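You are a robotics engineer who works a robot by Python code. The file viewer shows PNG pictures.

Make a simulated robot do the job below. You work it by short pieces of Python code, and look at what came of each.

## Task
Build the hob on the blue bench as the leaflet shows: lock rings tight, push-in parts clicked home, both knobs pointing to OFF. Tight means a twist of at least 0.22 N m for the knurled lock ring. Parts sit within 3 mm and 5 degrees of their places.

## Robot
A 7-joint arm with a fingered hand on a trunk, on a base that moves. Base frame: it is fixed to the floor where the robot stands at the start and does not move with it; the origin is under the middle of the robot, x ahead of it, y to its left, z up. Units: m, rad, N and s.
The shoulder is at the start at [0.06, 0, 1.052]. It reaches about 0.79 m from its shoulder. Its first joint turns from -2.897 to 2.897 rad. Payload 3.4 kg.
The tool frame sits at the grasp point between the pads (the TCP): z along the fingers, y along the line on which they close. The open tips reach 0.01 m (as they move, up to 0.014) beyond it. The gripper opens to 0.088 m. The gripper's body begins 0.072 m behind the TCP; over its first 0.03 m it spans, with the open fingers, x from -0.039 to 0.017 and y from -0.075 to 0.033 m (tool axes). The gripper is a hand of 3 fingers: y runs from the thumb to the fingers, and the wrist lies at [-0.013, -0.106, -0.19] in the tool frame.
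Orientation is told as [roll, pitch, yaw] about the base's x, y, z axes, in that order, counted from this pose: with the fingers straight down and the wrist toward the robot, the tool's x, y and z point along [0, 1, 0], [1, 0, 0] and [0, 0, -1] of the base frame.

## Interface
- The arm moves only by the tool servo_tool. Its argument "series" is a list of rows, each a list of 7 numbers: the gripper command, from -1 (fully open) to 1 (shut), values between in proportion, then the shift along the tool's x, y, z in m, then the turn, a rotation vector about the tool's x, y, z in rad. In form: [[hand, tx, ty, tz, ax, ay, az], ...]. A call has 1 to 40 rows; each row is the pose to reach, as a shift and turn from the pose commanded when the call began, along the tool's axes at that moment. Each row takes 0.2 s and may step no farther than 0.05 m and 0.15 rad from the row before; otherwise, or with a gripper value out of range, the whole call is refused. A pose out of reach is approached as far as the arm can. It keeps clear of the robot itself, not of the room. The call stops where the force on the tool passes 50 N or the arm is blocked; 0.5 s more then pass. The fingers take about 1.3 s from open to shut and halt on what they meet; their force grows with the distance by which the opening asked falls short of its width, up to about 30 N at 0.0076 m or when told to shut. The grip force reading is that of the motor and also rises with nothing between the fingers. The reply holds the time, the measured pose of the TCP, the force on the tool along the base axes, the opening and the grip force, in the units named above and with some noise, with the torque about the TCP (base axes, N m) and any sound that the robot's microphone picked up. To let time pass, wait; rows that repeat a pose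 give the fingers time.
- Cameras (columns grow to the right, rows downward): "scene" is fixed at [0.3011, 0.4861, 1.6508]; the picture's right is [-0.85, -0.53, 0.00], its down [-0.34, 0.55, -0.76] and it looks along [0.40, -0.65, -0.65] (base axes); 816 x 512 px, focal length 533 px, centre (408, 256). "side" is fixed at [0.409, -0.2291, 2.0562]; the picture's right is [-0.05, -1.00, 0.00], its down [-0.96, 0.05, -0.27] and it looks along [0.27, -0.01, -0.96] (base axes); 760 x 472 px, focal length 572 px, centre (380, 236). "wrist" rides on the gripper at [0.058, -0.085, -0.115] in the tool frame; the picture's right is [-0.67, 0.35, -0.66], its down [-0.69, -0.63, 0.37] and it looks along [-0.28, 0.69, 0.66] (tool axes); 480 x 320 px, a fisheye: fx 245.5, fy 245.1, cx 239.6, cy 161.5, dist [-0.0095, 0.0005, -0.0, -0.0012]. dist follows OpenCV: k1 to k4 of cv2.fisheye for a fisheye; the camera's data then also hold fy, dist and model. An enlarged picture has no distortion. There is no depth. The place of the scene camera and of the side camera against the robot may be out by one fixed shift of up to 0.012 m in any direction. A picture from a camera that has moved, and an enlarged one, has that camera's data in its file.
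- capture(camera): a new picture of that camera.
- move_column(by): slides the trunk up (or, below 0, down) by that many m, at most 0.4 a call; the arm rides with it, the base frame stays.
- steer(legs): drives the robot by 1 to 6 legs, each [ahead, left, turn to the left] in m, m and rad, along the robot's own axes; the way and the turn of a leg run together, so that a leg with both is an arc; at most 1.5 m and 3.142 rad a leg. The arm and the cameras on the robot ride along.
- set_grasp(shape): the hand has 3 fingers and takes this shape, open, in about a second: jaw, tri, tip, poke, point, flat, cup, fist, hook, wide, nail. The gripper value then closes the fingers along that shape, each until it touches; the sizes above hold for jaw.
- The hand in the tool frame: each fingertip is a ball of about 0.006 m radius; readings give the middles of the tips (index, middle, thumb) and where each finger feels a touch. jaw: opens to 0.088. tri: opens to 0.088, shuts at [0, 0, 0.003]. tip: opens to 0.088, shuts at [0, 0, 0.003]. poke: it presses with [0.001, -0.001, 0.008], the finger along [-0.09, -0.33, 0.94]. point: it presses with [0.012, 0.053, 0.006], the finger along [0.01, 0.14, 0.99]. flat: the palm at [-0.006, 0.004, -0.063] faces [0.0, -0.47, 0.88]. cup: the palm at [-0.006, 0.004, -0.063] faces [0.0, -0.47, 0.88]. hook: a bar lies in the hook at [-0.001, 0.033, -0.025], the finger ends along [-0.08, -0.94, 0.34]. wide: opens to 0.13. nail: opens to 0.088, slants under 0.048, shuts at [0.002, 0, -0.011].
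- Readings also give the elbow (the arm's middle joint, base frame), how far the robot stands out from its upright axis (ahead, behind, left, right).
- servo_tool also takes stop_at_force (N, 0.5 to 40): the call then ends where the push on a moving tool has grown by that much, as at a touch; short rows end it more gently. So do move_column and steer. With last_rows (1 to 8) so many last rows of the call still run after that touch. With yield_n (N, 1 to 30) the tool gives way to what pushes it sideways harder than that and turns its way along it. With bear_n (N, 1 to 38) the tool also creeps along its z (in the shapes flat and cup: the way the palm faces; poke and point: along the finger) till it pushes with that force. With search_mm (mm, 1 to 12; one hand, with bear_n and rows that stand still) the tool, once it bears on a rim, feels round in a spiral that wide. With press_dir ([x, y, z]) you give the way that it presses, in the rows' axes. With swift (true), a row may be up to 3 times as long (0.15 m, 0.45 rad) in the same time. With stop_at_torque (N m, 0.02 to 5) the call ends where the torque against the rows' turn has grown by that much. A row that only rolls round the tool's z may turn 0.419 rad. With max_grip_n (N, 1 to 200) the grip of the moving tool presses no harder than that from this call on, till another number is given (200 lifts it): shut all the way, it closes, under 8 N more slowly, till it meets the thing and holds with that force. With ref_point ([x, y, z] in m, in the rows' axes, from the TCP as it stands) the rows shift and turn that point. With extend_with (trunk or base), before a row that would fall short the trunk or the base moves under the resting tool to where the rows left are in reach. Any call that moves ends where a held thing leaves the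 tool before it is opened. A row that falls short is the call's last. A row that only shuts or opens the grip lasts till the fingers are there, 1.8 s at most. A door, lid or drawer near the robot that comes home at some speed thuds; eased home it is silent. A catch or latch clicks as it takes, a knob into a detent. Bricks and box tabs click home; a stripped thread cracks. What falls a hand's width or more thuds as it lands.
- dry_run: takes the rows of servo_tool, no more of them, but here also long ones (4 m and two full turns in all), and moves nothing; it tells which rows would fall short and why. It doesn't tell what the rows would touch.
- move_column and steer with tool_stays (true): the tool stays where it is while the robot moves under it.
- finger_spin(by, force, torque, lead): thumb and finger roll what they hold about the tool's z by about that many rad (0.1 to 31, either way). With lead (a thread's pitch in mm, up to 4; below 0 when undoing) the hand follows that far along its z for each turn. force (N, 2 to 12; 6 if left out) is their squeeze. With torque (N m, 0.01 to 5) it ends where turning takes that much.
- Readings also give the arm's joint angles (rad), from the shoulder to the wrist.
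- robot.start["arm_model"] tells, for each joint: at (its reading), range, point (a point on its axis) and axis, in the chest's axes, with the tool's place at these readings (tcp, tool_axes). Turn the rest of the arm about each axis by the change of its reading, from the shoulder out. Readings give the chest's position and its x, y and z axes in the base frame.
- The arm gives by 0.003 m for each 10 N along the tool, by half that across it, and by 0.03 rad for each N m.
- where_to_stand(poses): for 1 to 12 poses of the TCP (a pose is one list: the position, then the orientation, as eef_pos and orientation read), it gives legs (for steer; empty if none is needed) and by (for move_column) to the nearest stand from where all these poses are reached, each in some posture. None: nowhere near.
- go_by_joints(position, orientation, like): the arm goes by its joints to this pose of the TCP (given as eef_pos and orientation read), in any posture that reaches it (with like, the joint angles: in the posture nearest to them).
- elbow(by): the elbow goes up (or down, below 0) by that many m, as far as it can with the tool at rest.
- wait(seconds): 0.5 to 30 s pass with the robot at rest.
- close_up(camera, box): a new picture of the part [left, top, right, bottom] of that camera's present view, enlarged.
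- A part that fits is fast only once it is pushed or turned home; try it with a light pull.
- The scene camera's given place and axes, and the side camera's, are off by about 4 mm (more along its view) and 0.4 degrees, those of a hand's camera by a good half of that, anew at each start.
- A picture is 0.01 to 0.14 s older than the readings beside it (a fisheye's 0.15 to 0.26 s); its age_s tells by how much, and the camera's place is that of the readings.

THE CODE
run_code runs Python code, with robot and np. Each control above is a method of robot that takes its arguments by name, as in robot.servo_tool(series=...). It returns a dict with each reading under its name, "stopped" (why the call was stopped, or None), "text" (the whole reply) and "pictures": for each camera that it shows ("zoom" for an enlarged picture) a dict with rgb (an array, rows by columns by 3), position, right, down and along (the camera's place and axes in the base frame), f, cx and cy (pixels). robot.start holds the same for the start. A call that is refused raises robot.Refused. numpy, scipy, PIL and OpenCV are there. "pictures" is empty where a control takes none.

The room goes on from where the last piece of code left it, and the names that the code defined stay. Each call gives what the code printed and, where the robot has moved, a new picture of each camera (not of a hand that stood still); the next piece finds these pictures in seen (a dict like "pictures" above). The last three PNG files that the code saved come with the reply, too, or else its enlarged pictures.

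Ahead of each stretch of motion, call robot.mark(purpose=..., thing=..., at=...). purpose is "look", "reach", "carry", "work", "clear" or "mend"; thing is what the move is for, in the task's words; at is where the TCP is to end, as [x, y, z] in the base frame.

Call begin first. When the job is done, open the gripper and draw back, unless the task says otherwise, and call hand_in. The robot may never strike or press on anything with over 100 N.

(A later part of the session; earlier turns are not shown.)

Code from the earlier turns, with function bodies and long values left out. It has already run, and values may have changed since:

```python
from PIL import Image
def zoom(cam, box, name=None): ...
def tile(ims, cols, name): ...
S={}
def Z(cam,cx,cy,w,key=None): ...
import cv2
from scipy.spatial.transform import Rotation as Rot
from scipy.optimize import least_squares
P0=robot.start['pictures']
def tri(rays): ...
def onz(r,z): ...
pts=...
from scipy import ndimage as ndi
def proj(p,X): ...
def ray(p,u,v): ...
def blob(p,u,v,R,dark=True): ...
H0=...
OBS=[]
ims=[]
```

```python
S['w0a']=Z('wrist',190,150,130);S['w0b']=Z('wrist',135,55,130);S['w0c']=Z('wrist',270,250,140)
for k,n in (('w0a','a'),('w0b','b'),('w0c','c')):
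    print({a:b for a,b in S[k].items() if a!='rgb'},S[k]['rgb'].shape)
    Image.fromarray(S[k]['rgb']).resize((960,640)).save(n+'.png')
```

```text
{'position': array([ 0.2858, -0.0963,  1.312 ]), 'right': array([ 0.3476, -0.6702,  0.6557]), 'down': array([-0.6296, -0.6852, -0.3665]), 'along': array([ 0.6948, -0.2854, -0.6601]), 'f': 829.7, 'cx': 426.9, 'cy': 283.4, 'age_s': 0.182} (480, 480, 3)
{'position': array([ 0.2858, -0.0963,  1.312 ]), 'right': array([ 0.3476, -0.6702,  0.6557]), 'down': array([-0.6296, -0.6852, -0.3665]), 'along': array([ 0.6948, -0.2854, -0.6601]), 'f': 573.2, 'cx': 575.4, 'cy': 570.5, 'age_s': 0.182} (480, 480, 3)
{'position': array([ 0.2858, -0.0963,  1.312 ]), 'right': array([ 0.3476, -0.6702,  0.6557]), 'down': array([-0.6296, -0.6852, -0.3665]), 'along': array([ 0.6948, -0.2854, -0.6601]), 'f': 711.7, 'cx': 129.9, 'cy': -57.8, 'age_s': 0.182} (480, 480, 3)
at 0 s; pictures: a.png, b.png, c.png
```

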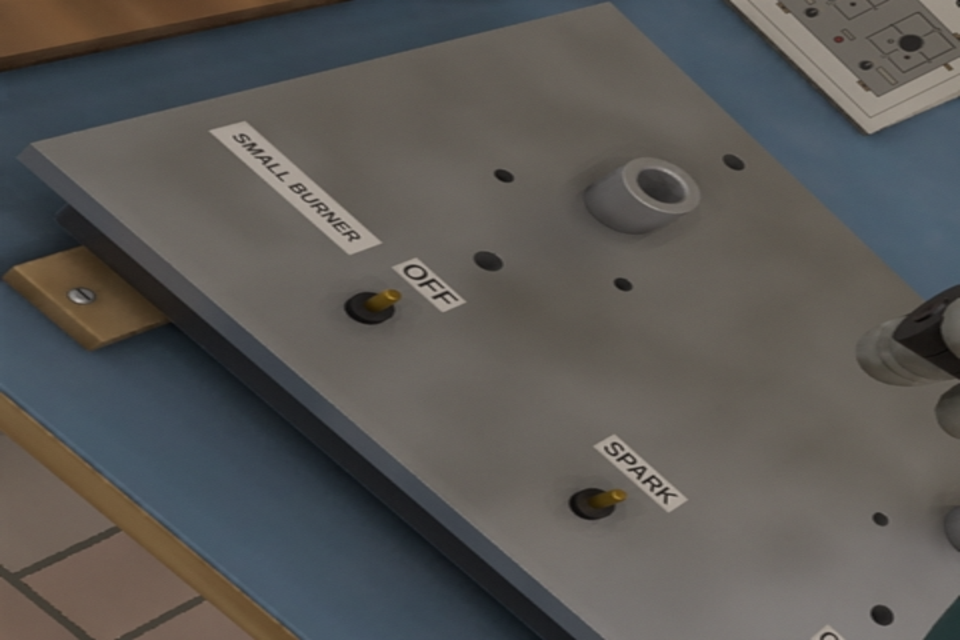

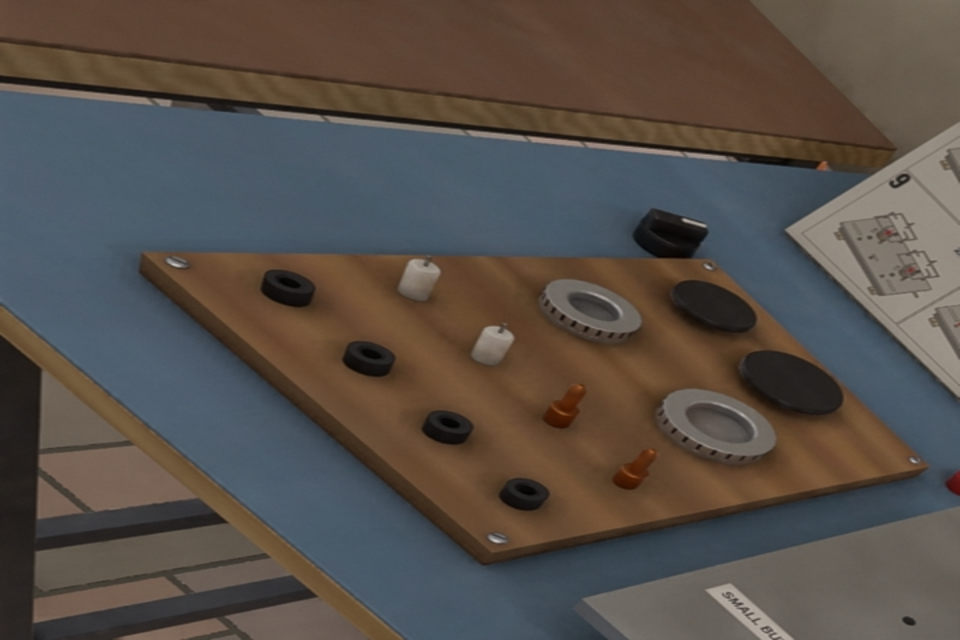

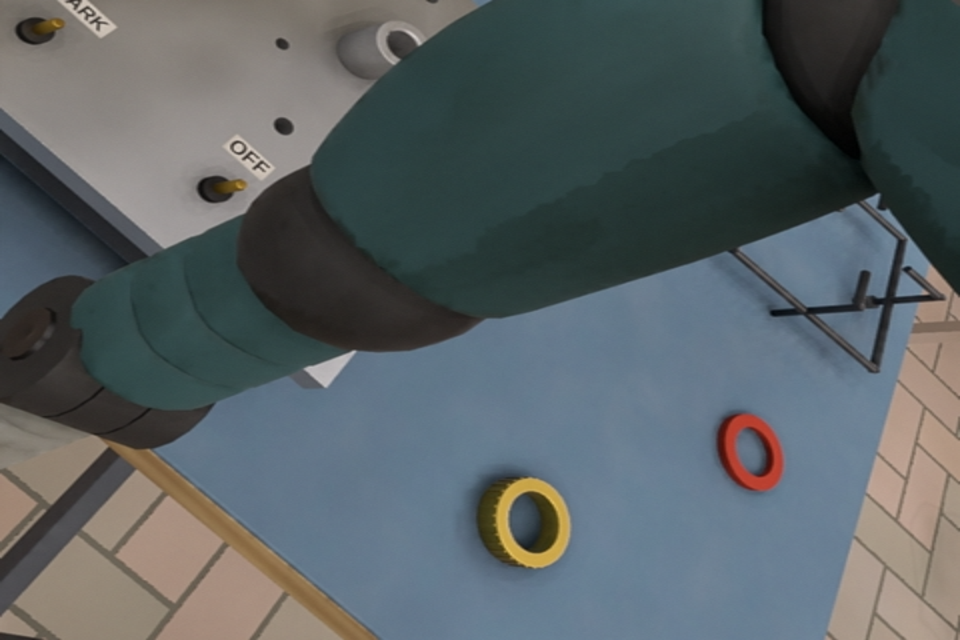

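```python
def meta(p): return {a:b for a,b in p.items() if a!='rgb'}
def zoomat(cam,X,size,minw=None):
    # enlarged picture about 3D point X spanning about `size` m
    full=robot.capture(camera=cam)['pictures'][cam] if cam=='wrist' else P0[cam]
    u,v=proj(full,X)[0]; dist=np.linalg.norm(np.array(X)-full['position'])
    W,H={'scene':(816,512),'side':(760,472),'wrist':(480,320)}[cam]
    if cam=='wrist':
        w=max(size/dist*full['f'],minw or 50); h=w
    else:
        w=max(size/dist*full['f']*W/H,minw or W/6); h=w*H/W
    l=min(max(u-w/2,0),W-w);t=min(max(v-h/2,0),H-h)
    return robot.close_up(camera=cam,box=[int(round(l)),int(round(t)),int(round(l+w)),int(round(t+h))])['pictures']['zoom']
def circ(C,r,n=72,a0=0,a1=2*np.pi):
    a=np.linspace(a0,a1,n,endpoint=False)
    return np.array(C)+r*np.c_[np.cos(a),np.sin(a),0*a]
def samp(im,uv):
    return np.stack([ndi.map_coordinates(im[...,c],[uv[:,1]-0.5,uv[:,0]-0.5],order=1,mode='nearest') for c in range(im.shape[2])],-1)
def fitcirc(p,C,r,band=0.002,fixr=False,iters=3,mask=None,sig=0.8,sign=0,chan=None):
    im=ndi.gaussian_filter(p['rgb'].astype(float),(sig,sig,0))
    if chan is not None: im=(im@np.array(chan,float))[...,None]
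    C=np.array(C,float);a=np.linspace(0,2*np.pi,90,endpoint=False)
    if mask is not None: a=a[mask(a)]
    D=np.c_[np.cos(a),np.sin(a),0*a]
    for it in range(iters):
        ts=np.linspace(-band,band,41);pts=[]
        for d in D:
            X=C+np.outer(r+ts,d);s=samp(im,proj(p,X));g=np.gradient(s,axis=0)
            gm=np.linalg.norm(g,axis=1) if sign==0 else sign*g.sum(1)
            i=np.argmax(gm[1:-1])+1
            den=gm[i-1]-2*gm[i]+gm[i+1];o=np.clip(0.5*(gm[i-1]-gm[i+1])/den,-1,1) if den<0 else 0
            pts.append(C+d*(r+ts[i]+o*(ts[1]-ts[0])))
        pts=np.array(pts)
        f=lambda q:(np.hypot(pts[:,0]-q[0],pts[:,1]-q[1])-(r if fixr else q[2]))*1e3
        q=least_squares(f,[C[0],C[1],r],loss='cauchy',f_scale=0.2,x_scale=1e-3).x
        C[:2]=q[:2]; r=r if fixr else q[2]; band=max(band*0.6,0.0008)
    return C,r,np.median(np.abs(f(q)))
def overlay(p,curves,crop=None,scale=1,col=(0,255,0)):
    im=cv2.resize(p['rgb'],None,fx=scale,fy=scale,interpolation=cv2.INTER_CUBIC) if scale!=1 else p['rgb'].copy()
    for c in curves:
        for u,v in proj(p,c)*scale:
            if 0<=u<im.shape[1] and 0<=v<im.shape[0]: im[int(v),int(u)]=col
    if crop is not None:
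        X,R=crop;u,v=(proj(p,X)[0]*scale).astype(int)
        im=np.pad(im,((R,R),(R,R),(0,0)));u=np.clip(u,0,im.shape[1]-2*R);v=np.clip(v,0,im.shape[0]-2*R);im=im[v:v+2*R,u:u+2*R]
    return im
for i in range(3):
    r=robot.capture(camera='wrist');print(r['text']);print(meta(r['pictures']['wrist']))
```

```text
taken
{'position': array([ 0.2858, -0.0963,  1.312 ]), 'right': array([ 0.3476, -0.6702,  0.6557]), 'down': array([-0.6296, -0.6852, -0.3665]), 'along': array([ 0.6948, -0.2854, -0.6601]), 'f': 245.5, 'cx': 239.6, 'cy': 161.5, 'fy': 245.1, 'dist': array([-0.0095,  0.0005, -0.    , -0.0012]), 'model': 'fisheye', 'age_s': 0.182}
taken
{'position': array([ 0.2858, -0.0963,  1.312 ]), 'right': array([ 0.3476, -0.6702,  0.6557]), 'down': array([-0.6296, -0.6852, -0.3665]), 'along': array([ 0.6948, -0.2854, -0.6601]), 'f': 245.5, 'cx': 239.6, 'cy': 161.5, 'fy': 245.1, 'dist': array([-0.0095,  0.0005, -0.    , -0.0012]), 'model': 'fisheye', 'age_s': 0.182}
taken
{'position': array([ 0.2858, -0.0963,  1.312 ]), 'right': array([ 0.3476, -0.6702,  0.6557]), 'down': array([-0.6296, -0.6852, -0.3665]), 'along': array([ 0.6948, -0.2854, -0.6601]), 'f': 245.5, 'cx': 239.6, 'cy': 161.5, 'fy': 245.1, 'dist': array([-0.0095,  0.0005, -0.    , -0.0012]), 'model': 'fisheye', 'age_s': 0.182}
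at 0 s; pictures: none, as the robot has not moved
```

```python
def meas(name,X,r,cams=('scene','side'),band=0.003,size=0.07,init=None,**kw):
    out=[];ims=[]
    for cam in cams:
        p=zoomat(cam,X,size)
        X0=np.array(X,float)
        if init and cam in init: X0=onz(ray(P0[cam],*init[cam]),X[2])
        C,rr,e=fitcirc(p,X0,r,band=band,**kw)
        out.append((cam,p,C,rr,e))
        ims.append(overlay(p,[circ(C,rr,60)],crop=(C,100)))
    return out,ims
items={'w1':([0.6251,-0.7385,0.8408],0.0145,dict(scene=(547.5,195.5),side=(610,280.5))),
'w2':([0.9547,-0.801,0.841],0.0145,dict(scene=(451,153),side=(614,139.5))),
'r1':([0.5037,-0.5894,0.8494],0.0145,dict(scene=(573,236),side=(550.5,340))),
'r2':([1.0302,-0.3267,0.8563],0.0145,dict(scene=(334.5,220.3),side=(408,116))),
'nL':([0.7186,-0.1356,0.9297],0.0145,dict(scene=(397,290),side=(326,241.3))),
'nR':([0.6735,-0.3469,0.9267],0.0145,dict(scene=(467,241),side=(431,258.5)))}
allims=[];M={}
for k,(X,r,init) in items.items():
    if k[0] in 'wr': r=0.0235
    o,ims=meas(k,X,r,init=init,band=0.0025);allims+=ims;M[k]=o
    print(k,[(c,C,round(rr*1e3,2),round(e,2)) for c,p,C,rr,e in o])
tile(allims,6,'a.png')
```

```text
w1 [('scene', array([ 0.6227, -0.7408,  0.8408]), np.float64(25.36), np.float64(0.19)), ('side', array([ 0.6252, -0.7388,  0.8408]), np.float64(25.66), np.float64(0.06))]
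w2 [('scene', array([ 0.9527, -0.8028,  0.841 ]), np.float64(25.29), np.float64(0.15)), ('side', array([ 0.9567, -0.802 ,  0.841 ]), np.float64(25.65), np.float64(0.05))]
r1 [('scene', array([ 0.502 , -0.5905,  0.8494]), np.float64(23.56), np.float64(0.16)), ('side', array([ 0.5046, -0.5888,  0.8494]), np.float64(23.65), np.float64(0.07))]
r2 [('scene', array([ 1.0259, -0.3257,  0.8563]), np.float64(23.36), np.float64(0.16)), ('side', array([ 1.0326, -0.3277,  0.8563]), np.float64(23.61), np.float64(0.1))]
nL [('scene', array([ 0.7144, -0.1353,  0.9297]), np.float64(15.8), np.float64(0.07)), ('side', array([ 0.7194, -0.1349,  0.9297]), np.float64(15.75), np.float64(0.07))]
nR [('scene', array([ 0.6691, -0.3476,  0.9267]), np.float64(15.9), np.float64(0.11)), ('side', array([ 0.6734, -0.3468,  0.9267]), np.float64(15.92), np.float64(0.07))]
at 0 s; pictures: a.png
```

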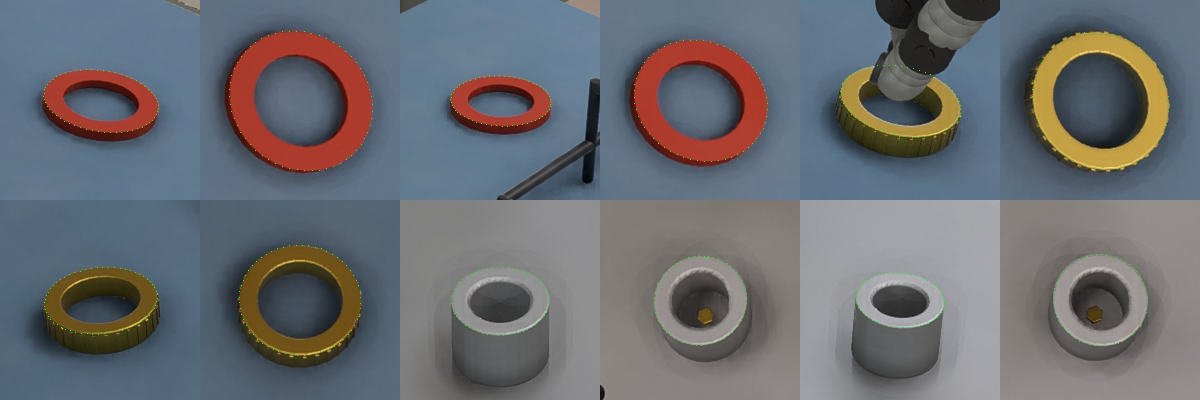

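```python
def addobs(name,cam,p,C):
    u,v=proj(p,C)[0];OBS.append((name,cam,meta(p),u-0.5,v-0.5))   # stored in pixel-index coordinates
for k in M:
    for c,p,C,rr,e in M[k]: addobs(k,c,p,C)
t={'crS':((260.3,400.3),(186.3,218),0.021),'crL':((307.3,367),(231.3,225.7),0.0275),'capS':((234.5,373.5),(196,184),0.023),'capL':((269.3,352.5),(228,190),0.0295),
'g1':((295.5,459.5),(160.6,275.3),0.008),'g2':((321,439),(183.8,279.3),0.008),'g3':((344.7,419.7),(207,283.3),0.008),'g4':((367.7,401.3),(230.3,287),0.008),'btn':((292.7,309.2),(281.3,169.7),0.0085)}
allims=[]
for k,(a,b,r) in t.items():
    X,e=tri([ray(P0['scene'],*a),ray(P0['side'],*b)])
    o,ims=meas(k,X,r,init=dict(scene=a,side=b),band=0.002);allims+=ims;M[k]=o
    print(k,X,[(c,C,round(rr*1e3,2),round(e,2)) for c,p,C,rr,e in o])
tile(allims,6,'a.png')
```

```text
crS [0.8    0.1686 0.8766] [('scene', array([0.7966, 0.1679, 0.8766]), np.float64(22.45), np.float64(0.06)), ('side', array([0.802 , 0.1697, 0.8766]), np.float64(22.52), np.float64(0.06))]
crL [0.7781 0.0715 0.8761] [('scene', array([0.7752, 0.0704, 0.8761]), np.float64(28.91), np.float64(0.08)), ('side', array([0.7805, 0.0718, 0.8761]), np.float64(29.03), np.float64(0.07))]
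capS [0.8788 0.1511 0.8754] [('scene', array([0.8751, 0.1508, 0.8754]), np.float64(22.28), np.float64(0.17)), ('side', array([0.8806, 0.1526, 0.8754]), np.float64(22.51), np.float64(0.17))]
capL [0.8619 0.0812 0.8725] [('scene', array([0.8589, 0.08  , 0.8725]), np.float64(29.07), np.float64(0.17)), ('side', array([0.8638, 0.0834, 0.8725]), np.float64(29.13), np.float64(0.14))]
g1 [0.6771 0.2182 0.8758] [('scene', array([0.6742, 0.2183, 0.8758]), np.float64(8.37), np.float64(0.09)), ('side', array([0.6795, 0.2201, 0.8758]), np.float64(8.41), np.float64(0.07))]
g2 [0.6662 0.1695 0.8749] [('scene', array([0.6638, 0.1692, 0.8749]), np.float64(8.36), np.float64(0.1)), ('side', array([0.6689, 0.1715, 0.8749]), np.float64(8.41), np.float64(0.09))]
g3 [0.6555 0.121  0.8741] [('scene', array([0.6533, 0.1203, 0.8741]), np.float64(8.37), np.float64(0.1)), ('side', array([0.6582, 0.1226, 0.8741]), np.float64(8.42), np.float64(0.09))]
g4 [0.6445 0.0718 0.8741] [('scene', array([0.6425, 0.0716, 0.8741]), np.float64(8.33), np.float64(0.1)), ('side', array([0.6473, 0.0735, 0.8741]), np.float64(8.44), np.float64(0.09))]
btn [ 0.9086 -0.0342  0.8609] [('scene', array([ 0.9054, -0.0338,  0.8609]), np.float64(10.67), np.float64(0.29)), ('side', array([ 0.9113, -0.0333,  0.8609]), np.float64(10.25), np.float64(0.19))]
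at 0 s; pictures: a.png
```

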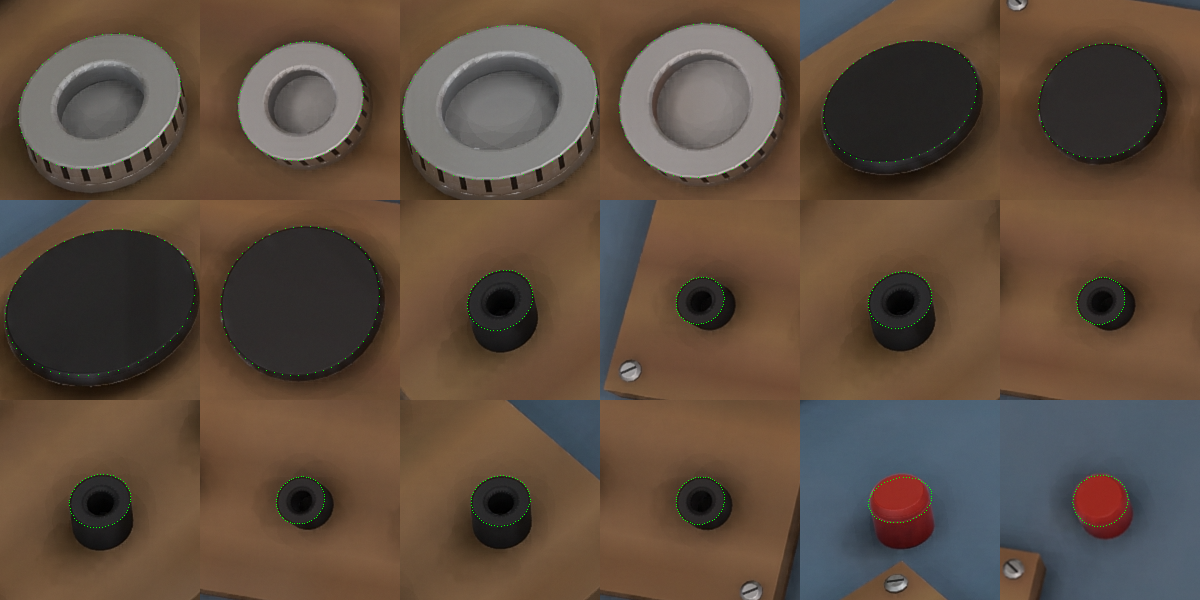

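```python
for k in t:
    if k!='btn':
        for c,p,C,rr,e in M[k]: addobs(k,c,p,C)
GROUP={**{k:'plate' for k in H0},'w1':'wash','w2':'wash','r1':'ring','r2':'ring','nL':'neck','nR':'neck','g1':'grom','g2':'grom','g3':'grom','g4':'grom','crS':'cr','crL':'cr','capS':'cap','capL':'cap'}
CAL={'scene':np.zeros(6),'side':np.zeros(6),'wrist':np.zeros(6)}
def corr(p,cam,c=None,extra=None):
    c=CAL[cam] if c is None else c
    if extra is not None: c=c+extra
    R=np.array([p['right'],p['down'],p['along']]).T
    U,_,Vt=np.linalg.svd(R);R=U@Vt
    q=dict(p);q['position']=np.array(p['position'])+R@c[:3]
    R2=R@Rot.from_rotvec(c[3:]).as_matrix()
    q['right'],q['down'],q['along']=R2.T
    return q
PT={}
KNOWN={}   # name -> (xyz, sigma xyz)
def BA(verbose=True):
    names=sorted({o[0] for o in OBS}); groups=sorted({GROUP[n] for n in names if n in GROUP})
    for n in names:
        if n not in PT: PT[n]=tri([ray(corr(o[2],o[1]),o[3]+.5,o[4]+.5) for o in OBS if o[0]==n])[0]
    poses=sorted({tuple(np.round(o[2]['position'],5)) for o in OBS if o[1]=='wrist'})
    x0=np.r_[CAL['scene'],CAL['side'],CAL['wrist'],np.zeros(3),np.concatenate([PT[n] for n in names]),[np.mean([PT[n][2] for n in names if GROUP.get(n)==g]) for g in groups],np.zeros(6*len(poses))]
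    ni={n:21+3*i for i,n in enumerate(names)};gi={g:21+3*len(names)+i for i,g in enumerate(groups)};p0=21+3*len(names)+len(groups)
    pi={k:p0+6*i for i,k in enumerate(poses)}
    Rs={c:np.array([P0[c]['right'],P0[c]['down'],P0[c]['along']]).T for c in ('scene','side')}
    OR=[]
    for o in OBS:
        R=np.array([o[2]['right'],o[2]['down'],o[2]['along']]).T;U,_,Vt=np.linalg.svd(R);R=U@Vt
        _,d=ray(o[2],o[3]+.5,o[4]+.5);dc=R.T@d;dc/=np.linalg.norm(dc)
        e1=np.cross(dc,[0,1,0]);e1/=np.linalg.norm(e1);e2=np.cross(dc,e1)
        OR.append((R,e1,e2))
    RR=np.array([a[0] for a in OR]);E1=np.array([a[1] for a in OR]);E2=np.array([a[2] for a in OR]);PP=np.array([o[2]['position'] for o in OBS])
    ci=np.array([{'scene':0,'side':6,'wrist':12}[o[1]] for o in OBS]);xi=np.array([ni[o[0]] for o in OBS])
    wi=np.array([pi[tuple(np.round(o[2]['position'],5))] if o[1]=='wrist' else -1 for o in OBS])
    def obsres(x):
        c=x[ci[:,None]+np.arange(6)]+np.where(wi[:,None]>=0,x[np.maximum(wi,0)[:,None]+np.arange(6)],0)
        X=x[xi[:,None]+np.arange(3)]
        Y=np.einsum('nji,nj->ni',RR,X-PP)-c[:,:3]
        Y=Rot.from_rotvec(-c[:,3:]).apply(Y)
        return np.c_[(Y*E1).sum(1),(Y*E2).sum(1)]
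    def f(x):
        r=[obsres(x).ravel()/0.00025]
        for c,i in (('scene',0),('side',6)):
            r.append((x[i:i+3]-Rs[c].T@x[18:21])/np.array([.0025,.0025,.004]));r.append(x[i+3:i+6]/0.005)
        r.append(x[12:15]/0.0016);r.append(x[15:18]/0.003);r.append(x[18:21]/0.005)
        r.append(np.array([(x[ni[n]+2]-x[gi[GROUP[n]]])/0.0002 for n in names if n in GROUP]))
        for n,(X,s) in KNOWN.items():
            if n in ni: r.append((x[ni[n]:ni[n]+3]-X)/s)
        r.append((x[p0:].reshape(-1,6)/np.array([.0004]*3+[.0012]*3)).ravel())
        return np.concatenate(r)
    s=least_squares(f,x0,x_scale=1e-3,loss='soft_l1',f_scale=2);x=s.x
    CAL['scene'],CAL['side'],CAL['wrist']=x[0:6].copy(),x[6:12].copy(),x[12:18].copy()
    for n in names: PT[n]=x[ni[n]:ni[n]+3].copy()
    cov=np.linalg.inv(s.jac.T@s.jac)
    if verbose:
        print('cost',s.cost,'shift',x[18:21]*1e3)
        for c in CAL: print(c,CAL[c]*1e3)
        e=np.linalg.norm(obsres(x),axis=1)*1e3
        for n in names: print(n,PT[n],'sd',np.round(np.sqrt(np.diag(cov)[ni[n]:ni[n]+3])*1e3,1),'res',np.round([e[i] for i,o in enumerate(OBS) if o[0]==n],2))
        for k in poses: print('pose',np.array(k),np.round(x[pi[k]:pi[k]+6]*1e3,2))
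BA()
```

```text
cost 2.5011378122538908 shift [-0.0003 -0.0003 -0.0001]
scene [-1.2456 -0.5506 -0.4796  5.452   3.033  -4.7311]
side [ 0.5224  1.2544  0.5544 -1.8274  2.3637 -3.9331]
wrist [-0. -0.  0. -0. -0. -0.]
capL [0.8554 0.0778 0.8803] sd [6.8 6.  7.3] res [0.08 0.06]
capS [0.873  0.1473 0.8803] sd [6.8 6.  7.3] res [0.07 0.05]
crL [0.7738 0.0667 0.8813] sd [6.5 5.9 7.3] res [0.02 0.02]
crS [0.795  0.1641 0.8813] sd [6.6 5.9 7.4] res [0.03 0.03]
eL [ 0.6888 -0.0994  0.9121] sd [6.4 5.9 7.2] res [0.03 0.03]
eR [ 0.6431 -0.3098  0.9121] sd [6.5 6.3 7.2] res [0.01 0.01]
g1 [0.6732 0.2141 0.8798] sd [6.3 5.8 7.4] res [0.01 0.01]
g2 [0.6626 0.1654 0.8798] sd [6.2 5.8 7.4] res [0.04 0.04]
g3 [0.652  0.1167 0.8798] sd [6.2 5.8 7.4] res [0.02 0.02]
g4 [0.6414 0.068  0.8798] sd [6.2 5.8 7.4] res [0.04 0.03]
gBL [ 0.7841 -0.1538  0.9121] sd [6.7 6.1 7.2] res [0.01 0.01]
gBR [ 0.7384 -0.3642  0.9121] sd [6.7 6.5 7.2] res [0.03 0.02]
gFL [ 0.6438 -0.1233  0.9121] sd [6.3 5.9 7.2] res [0.02 0.02]
gFR [ 0.5981 -0.3337  0.9121] sd [6.4 6.3 7.2] res [0.01 0.01]
nL [ 0.7138 -0.1386  0.9358] sd [6.4 6.  7.1] res [0.07 0.07]
nR [ 0.6681 -0.349   0.9358] sd [6.5 6.4 7.1] res [0.02 0.02]
pL [ 0.6749 -0.1637  0.9121] sd [6.4 6.  7.2] res [0.06 0.05]
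pR [ 0.6291 -0.3741  0.912 ] sd [6.5 6.4 7.2] res [0.08 0.05]
r1 [ 0.5012 -0.5889  0.8629] sd [6.6 7.1 7.5] res [0.02 0.02]
r2 [ 1.0252 -0.3294  0.8629] sd [7.8 6.7 7.5] res [0.01 0.01]
w1 [ 0.6206 -0.7359  0.8569] sd [7.1 7.9 7.7] res [0.04 0.04]
w2 [ 0.9479 -0.7971  0.8569] sd [8.2 8.4 7.7] res [0.03 0.03]
at 0 s; pictures: none, as the robot has not moved
```

```python
RAD={**{k:(0.0053 if k[0]=='g' else 0.00375) for k in H0},'w1':.0252,'w2':.0252,'r1':.0233,'r2':.0233,'nL':.0157,'nR':.0157,'g1':.0083,'g2':.0083,'g3':.0083,'g4':.0083,'crS':.0223,'crL':.0288,'capS':.0223,'capL':.0289}
def wristobs(names,add=True,band=0.003,out='a.png',shift=np.zeros(3)):
    full=robot.capture(camera='wrist')['pictures']['wrist'];ims=[];res={}
    for n in names:
        X=PT[n]+shift;u,v=proj(corr(full,'wrist'),X)[0]
        if not(10<u<470 and 10<v<310): print(n,'outside');continue
        p=zoomat('wrist',X,max(RAD[n]*3.5,0.04));pc=corr(p,'wrist')
        C,rr,e=fitcirc(pc,X,RAD[n],band=band,iters=4)
        uv=proj(pc,C)[0];res[n]=(n,'wrist',meta(p),uv[0]-.5,uv[1]-.5)
        print(n,np.round((C-PT[n])*1e3,2),round(rr*1e3,2),round(e,2))
        ims.append(cv2.resize(overlay(pc,[circ(C,rr,60)]),(300,300),interpolation=cv2.INTER_AREA))
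    if ims: tile(ims,5,out)
    return res
res=wristobs(['eL','pL','gFL','gBL','nL','eR','gFR','r1','w1','g1','g2','g3','g4','crS','crL'],band=0.004)
```

```text
eL [1.16 1.04 0.  ] 4.75 0.49
pL [-2.84  0.62  0.  ] 4.77 0.34
gFL [-0.49 -1.21  0.  ] 4.77 0.38
gBL [1.03 2.38 0.  ] 4.78 0.4
nL [-2.58 -2.78  0.  ] 13.95 0.56
eR [-2.2   0.58  0.  ] 3.98 0.34
gFR [0.38 3.01 0.  ] 4.42 0.24
r1 [ 2.39 -4.62  0.  ] 19.81 0.35
w1 [-2.23 -4.17  0.  ] 25.26 0.14
g1 [ 0.63 -2.83  0.  ] 8.8 0.41
g2 [ 0.48 -2.55  0.  ] 8.46 0.41
g3 [-1.13 -4.54  0.  ] 6.87 0.41
g4 [ 0.39 -3.15  0.  ] 8.11 0.39
crS [-2.66 -2.51  0.  ] 17.19 0.41
crL [ 0.53 -7.07  0.  ] 28.94 0.2
at 0 s; pictures: a.png
```

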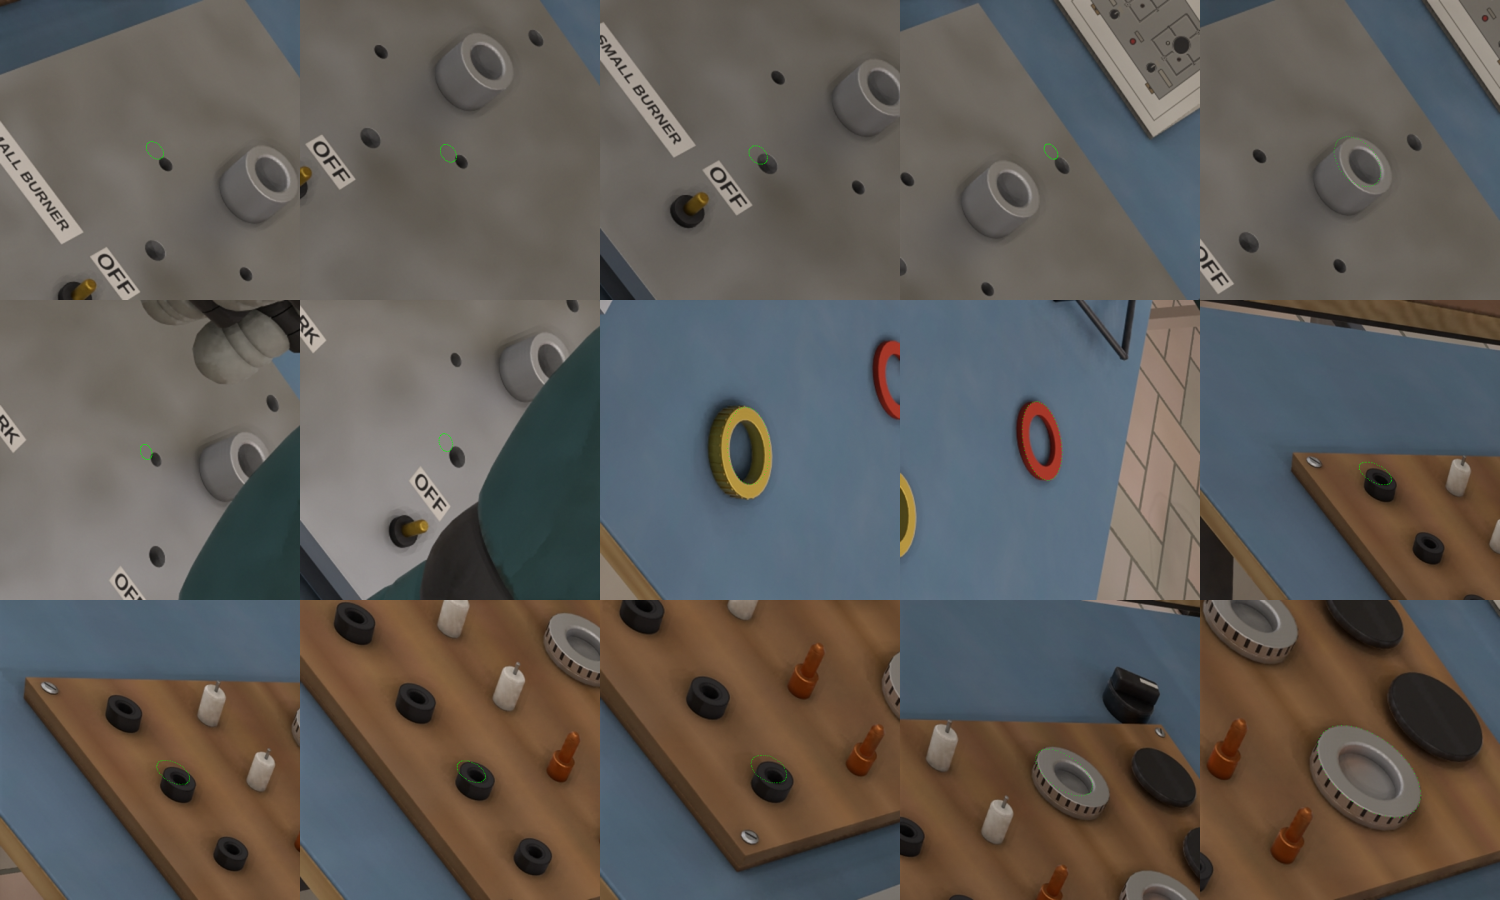

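```python
res=wristobs(['eL','pL','gFL','gBL','nL','eR','gFR','r1','w1','g1','g2','g3','g4','crS','crL'],band=0.0022,shift=np.array([0,-0.007,0]))
```

```text
eL [-0.39 -7.14  0.  ] 3.66 0.07
pL [-0.66 -7.06  0.  ] 3.68 0.07
gFL [-0.57 -7.02  0.  ] 5.18 0.06
gBL [-0.35 -7.27  0.  ] 5.09 0.13
nL [-0.39 -7.18  0.  ] 15.97 0.14
eR [-1.29 -6.48  0.  ] 3.66 0.08
gFR [-1.32 -6.3   0.  ] 5.17 0.06
r1 [-1.5  -4.58  0.  ] 23.35 0.1
w1 [-2.23 -4.26  0.  ] 25.21 0.13
g1 [ 0.69 -7.21  0.  ] 8.44 0.12
g2 [ 0.45 -7.36  0.  ] 8.39 0.1
g3 [ 0.27 -7.28  0.  ] 8.4 0.09
g4 [ 0.06 -7.32  0.  ] 8.43 0.08
crS [ 1.09 -7.12  0.  ] 22.51 0.2
crL [ 0.5  -7.35  0.  ] 29.01 0.16
at 0 s; pictures: a.png
```

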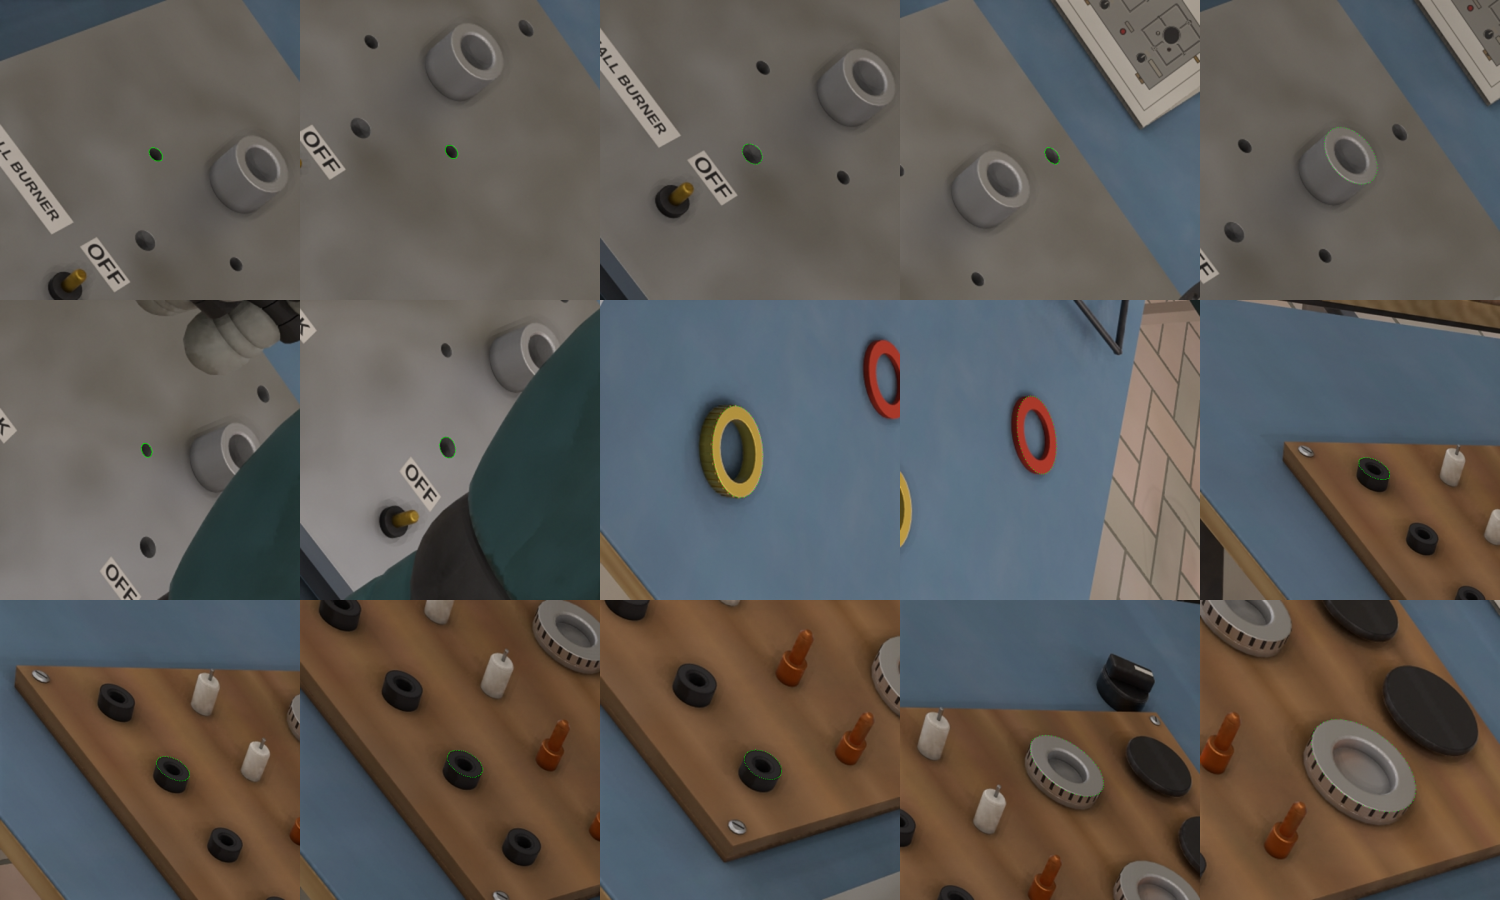

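```python
OBS+=list(res.values());BA()
R0=np.array([[0,1,0],[1,0,0],[0,0,-1.]]).T
def Rof(o): return Rot.from_euler('xyz',o).as_matrix()@R0
st=robot.start
def tips(st): return np.array(st['eef_pos'])+np.array(st['fingertips'])@Rof(st['orientation']).T
def sphere(p,C,r,n=50):
    d=C-p['position'];d/=np.linalg.norm(d);e1=np.cross(d,[0,0,1.1]);e1/=np.linalg.norm(e1);e2=np.cross(d,e1)
    a=np.linspace(0,2*np.pi,n);return C+r*(np.outer(np.cos(a),e1)+np.outer(np.sin(a),e2))
ims=[]
for cam in ('scene','side'):
    p=corr(zoomat(cam,st['eef_pos'],0.13),cam);ims.append(overlay(p,[sphere(p,c,0.006) for c in tips(st)]))
p=corr(zoomat('wrist',st['eef_pos'],0.13),'wrist');ims.append(overlay(p,[sphere(p,c,0.006) for c in tips(st)]))
tile(ims,2,'a.png')
```

```text
cost 4.204876472340201 shift [-1.1121 -5.1327 -0.39  ]
scene [ 2.3487 -2.712   3.2883  5.716   3.271  -4.0784]
side [ 6.8017  2.5836  0.3071 -0.8772  3.2997 -3.3111]
wrist [-0.2486 -0.4095 -0.0812 -1.437  -0.6836 -2.4616]
capL [0.856  0.071  0.8779] sd [3.3 2.3 2.9] res [0.06 0.05]
capS [0.8737 0.1405 0.8779] sd [3.4 2.5 2.9] res [0.08 0.06]
crL [0.7742 0.0599 0.879 ] sd [3.  2.2 2.9] res [0.04 0.03 0.02]
crS [0.7955 0.1575 0.879 ] sd [3.1 2.4 2.9] res [0.03 0.09 0.07]
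eL [ 0.6889 -0.1065  0.9099] sd [2.6 2.  2.7] res [0.04 0.03 0.02]
eR [ 0.6429 -0.3173  0.9098] sd [2.5 2.2 2.7] res [0.02 0.04 0.07]
g1 [0.6735 0.2076 0.8773] sd [2.6 2.4 2.8] res [0.01 0.01 0.02]
g2 [0.6629 0.1588 0.8773] sd [2.6 2.3 2.8] res [0.03 0.08 0.05]
g3 [0.6522 0.1101 0.8773] sd [2.5 2.2 2.8] res [0.   0.01 0.01]
g4 [0.6416 0.0612 0.8773] sd [2.5 2.1 2.8] res [0.02 0.05 0.04]
gBL [ 0.7843 -0.161   0.9099] sd [3.  2.1 2.7] res [0.03 0.01 0.04]
gBR [ 0.7384 -0.3718  0.9099] sd [2.9 2.5 2.7] res [0.02 0.02]
gFL [ 0.6437 -0.1304  0.9098] sd [2.5 1.9 2.7] res [0.02 0.04 0.02]
gFR [ 0.5978 -0.3412  0.9098] sd [2.4 2.3 2.7] res [0.03 0.03 0.06]
nL [ 0.7138 -0.1457  0.9337] sd [2.7 2.  2.6] res [0.05 0.1  0.07]
nR [ 0.6679 -0.3565  0.9337] sd [2.6 2.4 2.6] res [0.03 0.02]
pL [ 0.6748 -0.1709  0.9099] sd [2.6 2.  2.7] res [0.06 0.07 0.02]
pR [ 0.6288 -0.3817  0.9098] sd [2.5 2.4 2.7] res [0.07 0.05]
r1 [ 0.5005 -0.5969  0.8606] sd [2.4 3.2 3. ] res [0.02 0.01 0.02]
r2 [ 1.026  -0.3373  0.8606] sd [4.2 2.8 3. ] res [0.01 0.01]
w1 [ 0.6201 -0.7444  0.8545] sd [3.  4.  3.2] res [0.05 0.06 0.01]
w2 [ 0.9483 -0.8062  0.8545] sd [4.3 4.5 3.2] res [0.02 0.02]
pose [ 0.2858 -0.0963  1.312 ] [-0.02 -0.03 -0.01 -0.22 -0.11 -0.37]
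at 0 s; pictures: a.png
```

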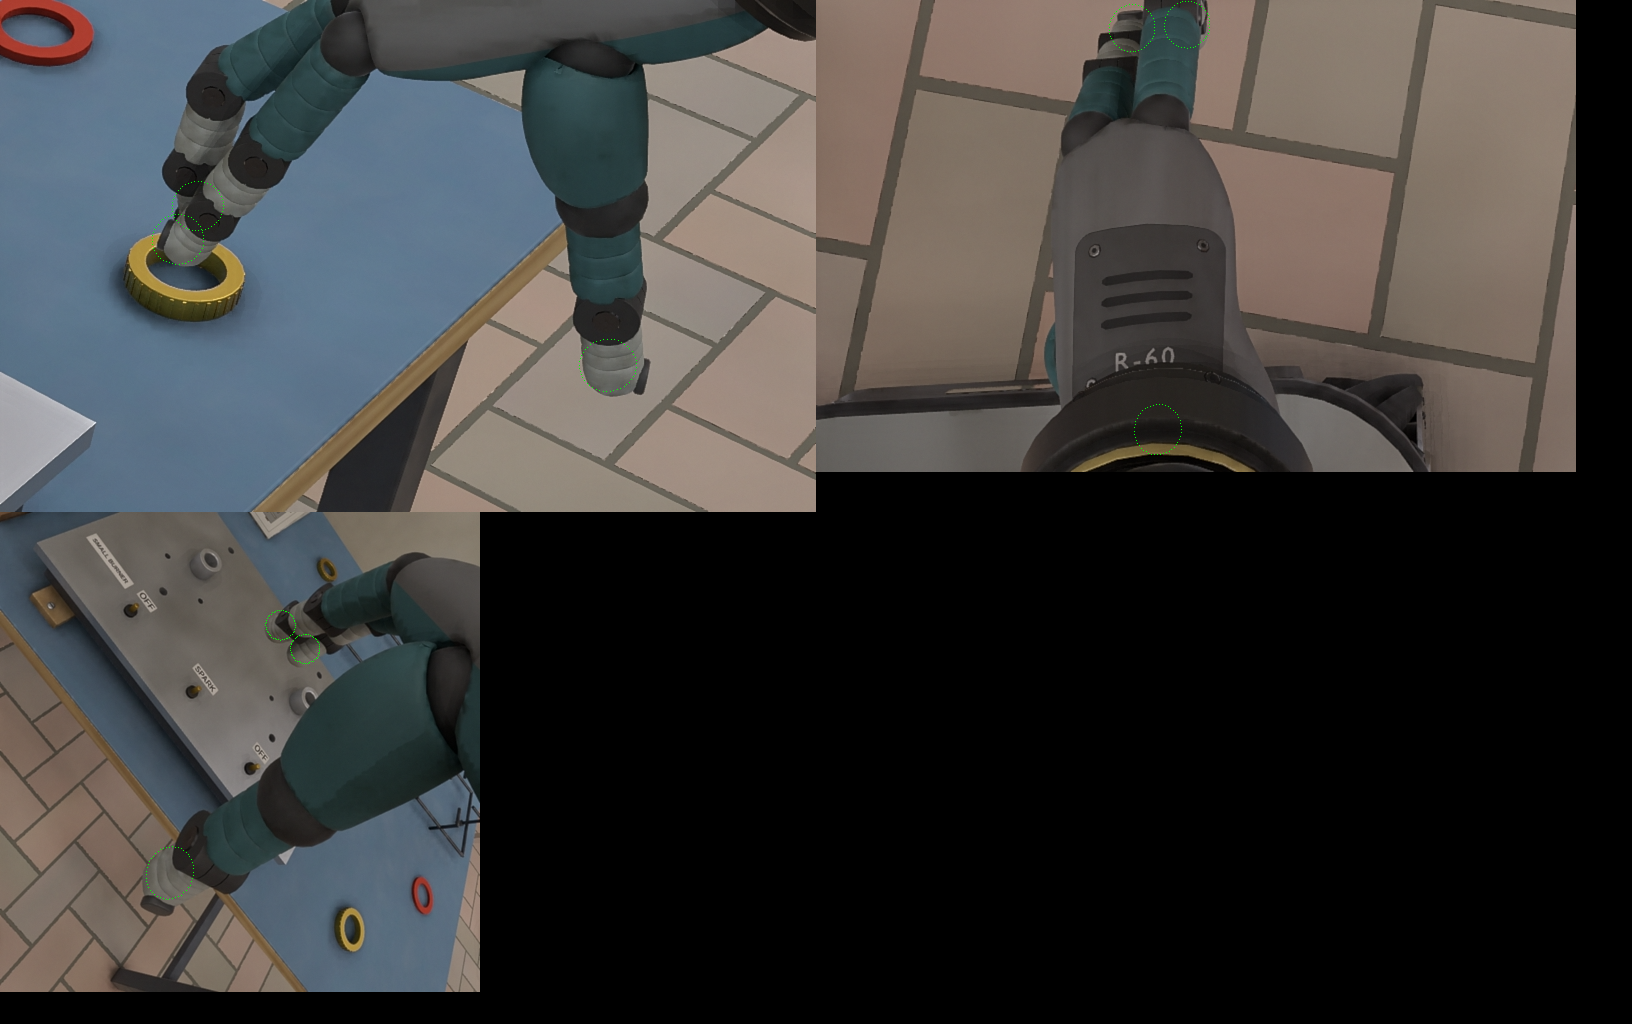

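```python
def cray(cam,u,v): return ray(corr(P0[cam],cam),u,v)
def view(cam,X,R=0.02,out=360,curves=(),col=(0,255,0),gain=1.0):
    p=corr(zoomat(cam,X,2*R*1.15),cam)
    uv=proj(p,X)[0];s=R*p['f']/abs((np.array(X)-p['position'])@p['along']);k=out/2/s
    A=np.array([[k,0,out/2-k*uv[0]+0.5*k-0.5],[0,k,out/2-k*uv[1]+0.5*k-0.5]])
    im=cv2.warpAffine(p['rgb'],A,(out,out),flags=cv2.INTER_CUBIC)
    if gain!=1: im=(255*(im/255.)**(1/gain)).astype(np.uint8)
    q=dict(p);q['f']=p['f']*k;q['cx']=(p['cx']-uv[0])*k+out/2;q['cy']=(p['cy']-uv[1])*k+out/2;q['rgb']=im
    if len(curves): q['ov']=overlay(q,curves,col=col)
    else: q['ov']=im
    return q
sp={'sL':((446,329),(314.3,304)),'sM':((482.5,299),(368,313)),'sR':((515,272.3),(421.6,322))}
ims=[];V={}
for cam in ('scene','side','wrist'):
    for k,(a,b) in sp.items():
        X,e=tri([cray('scene',*a),cray('side',*b)])
        if cam=='scene':print(k,X,e)
        V[k,cam]=view(cam,X,0.016,400);ims.append(V[k,cam]['ov'])
tile(ims,3,'a.png')
sp2={'kL':((184.5,387),(168,163)),'kR':((382.7,228),(424,164)),'btn':((292.7,310),(281.3,170))}
ims=[]
for cam in ('scene','side'):
    for k,(a,b) in sp2.items():
        X,e=tri([cray('scene',*a),cray('side',*b)])
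        if cam=='scene':print(k,X,e)
        V[k,cam]=view(cam,X,0.028,500,gain=1.6);ims.append(V[k,cam]['ov'])
tile(ims,3,'b.png')
```

```text
sL [ 0.5901 -0.1184  0.9213] [np.float64(5.0218867543760184e-05), np.float64(5.02188675437548e-05)]
sM [ 0.5674 -0.2244  0.9216] [np.float64(0.0003611914927143171), np.float64(0.0003611914927142688)]
sR [ 0.5445 -0.3293  0.9228] [np.float64(0.0005795587400209574), np.float64(0.0005795587400211826)]
kL [0.9291 0.2058 0.8739] [np.float64(0.00048214896903327756), np.float64(0.00048214896903332104)]
kR [ 0.8987 -0.3633  0.8724] [np.float64(0.0012769468251786304), np.float64(0.0012769468251787874)]
btn [ 0.9042 -0.0442  0.8629] [np.float64(0.0004291300872161686), np.float64(0.0004291300872162682)]
at 0 s; pictures: a.png, b.png
```

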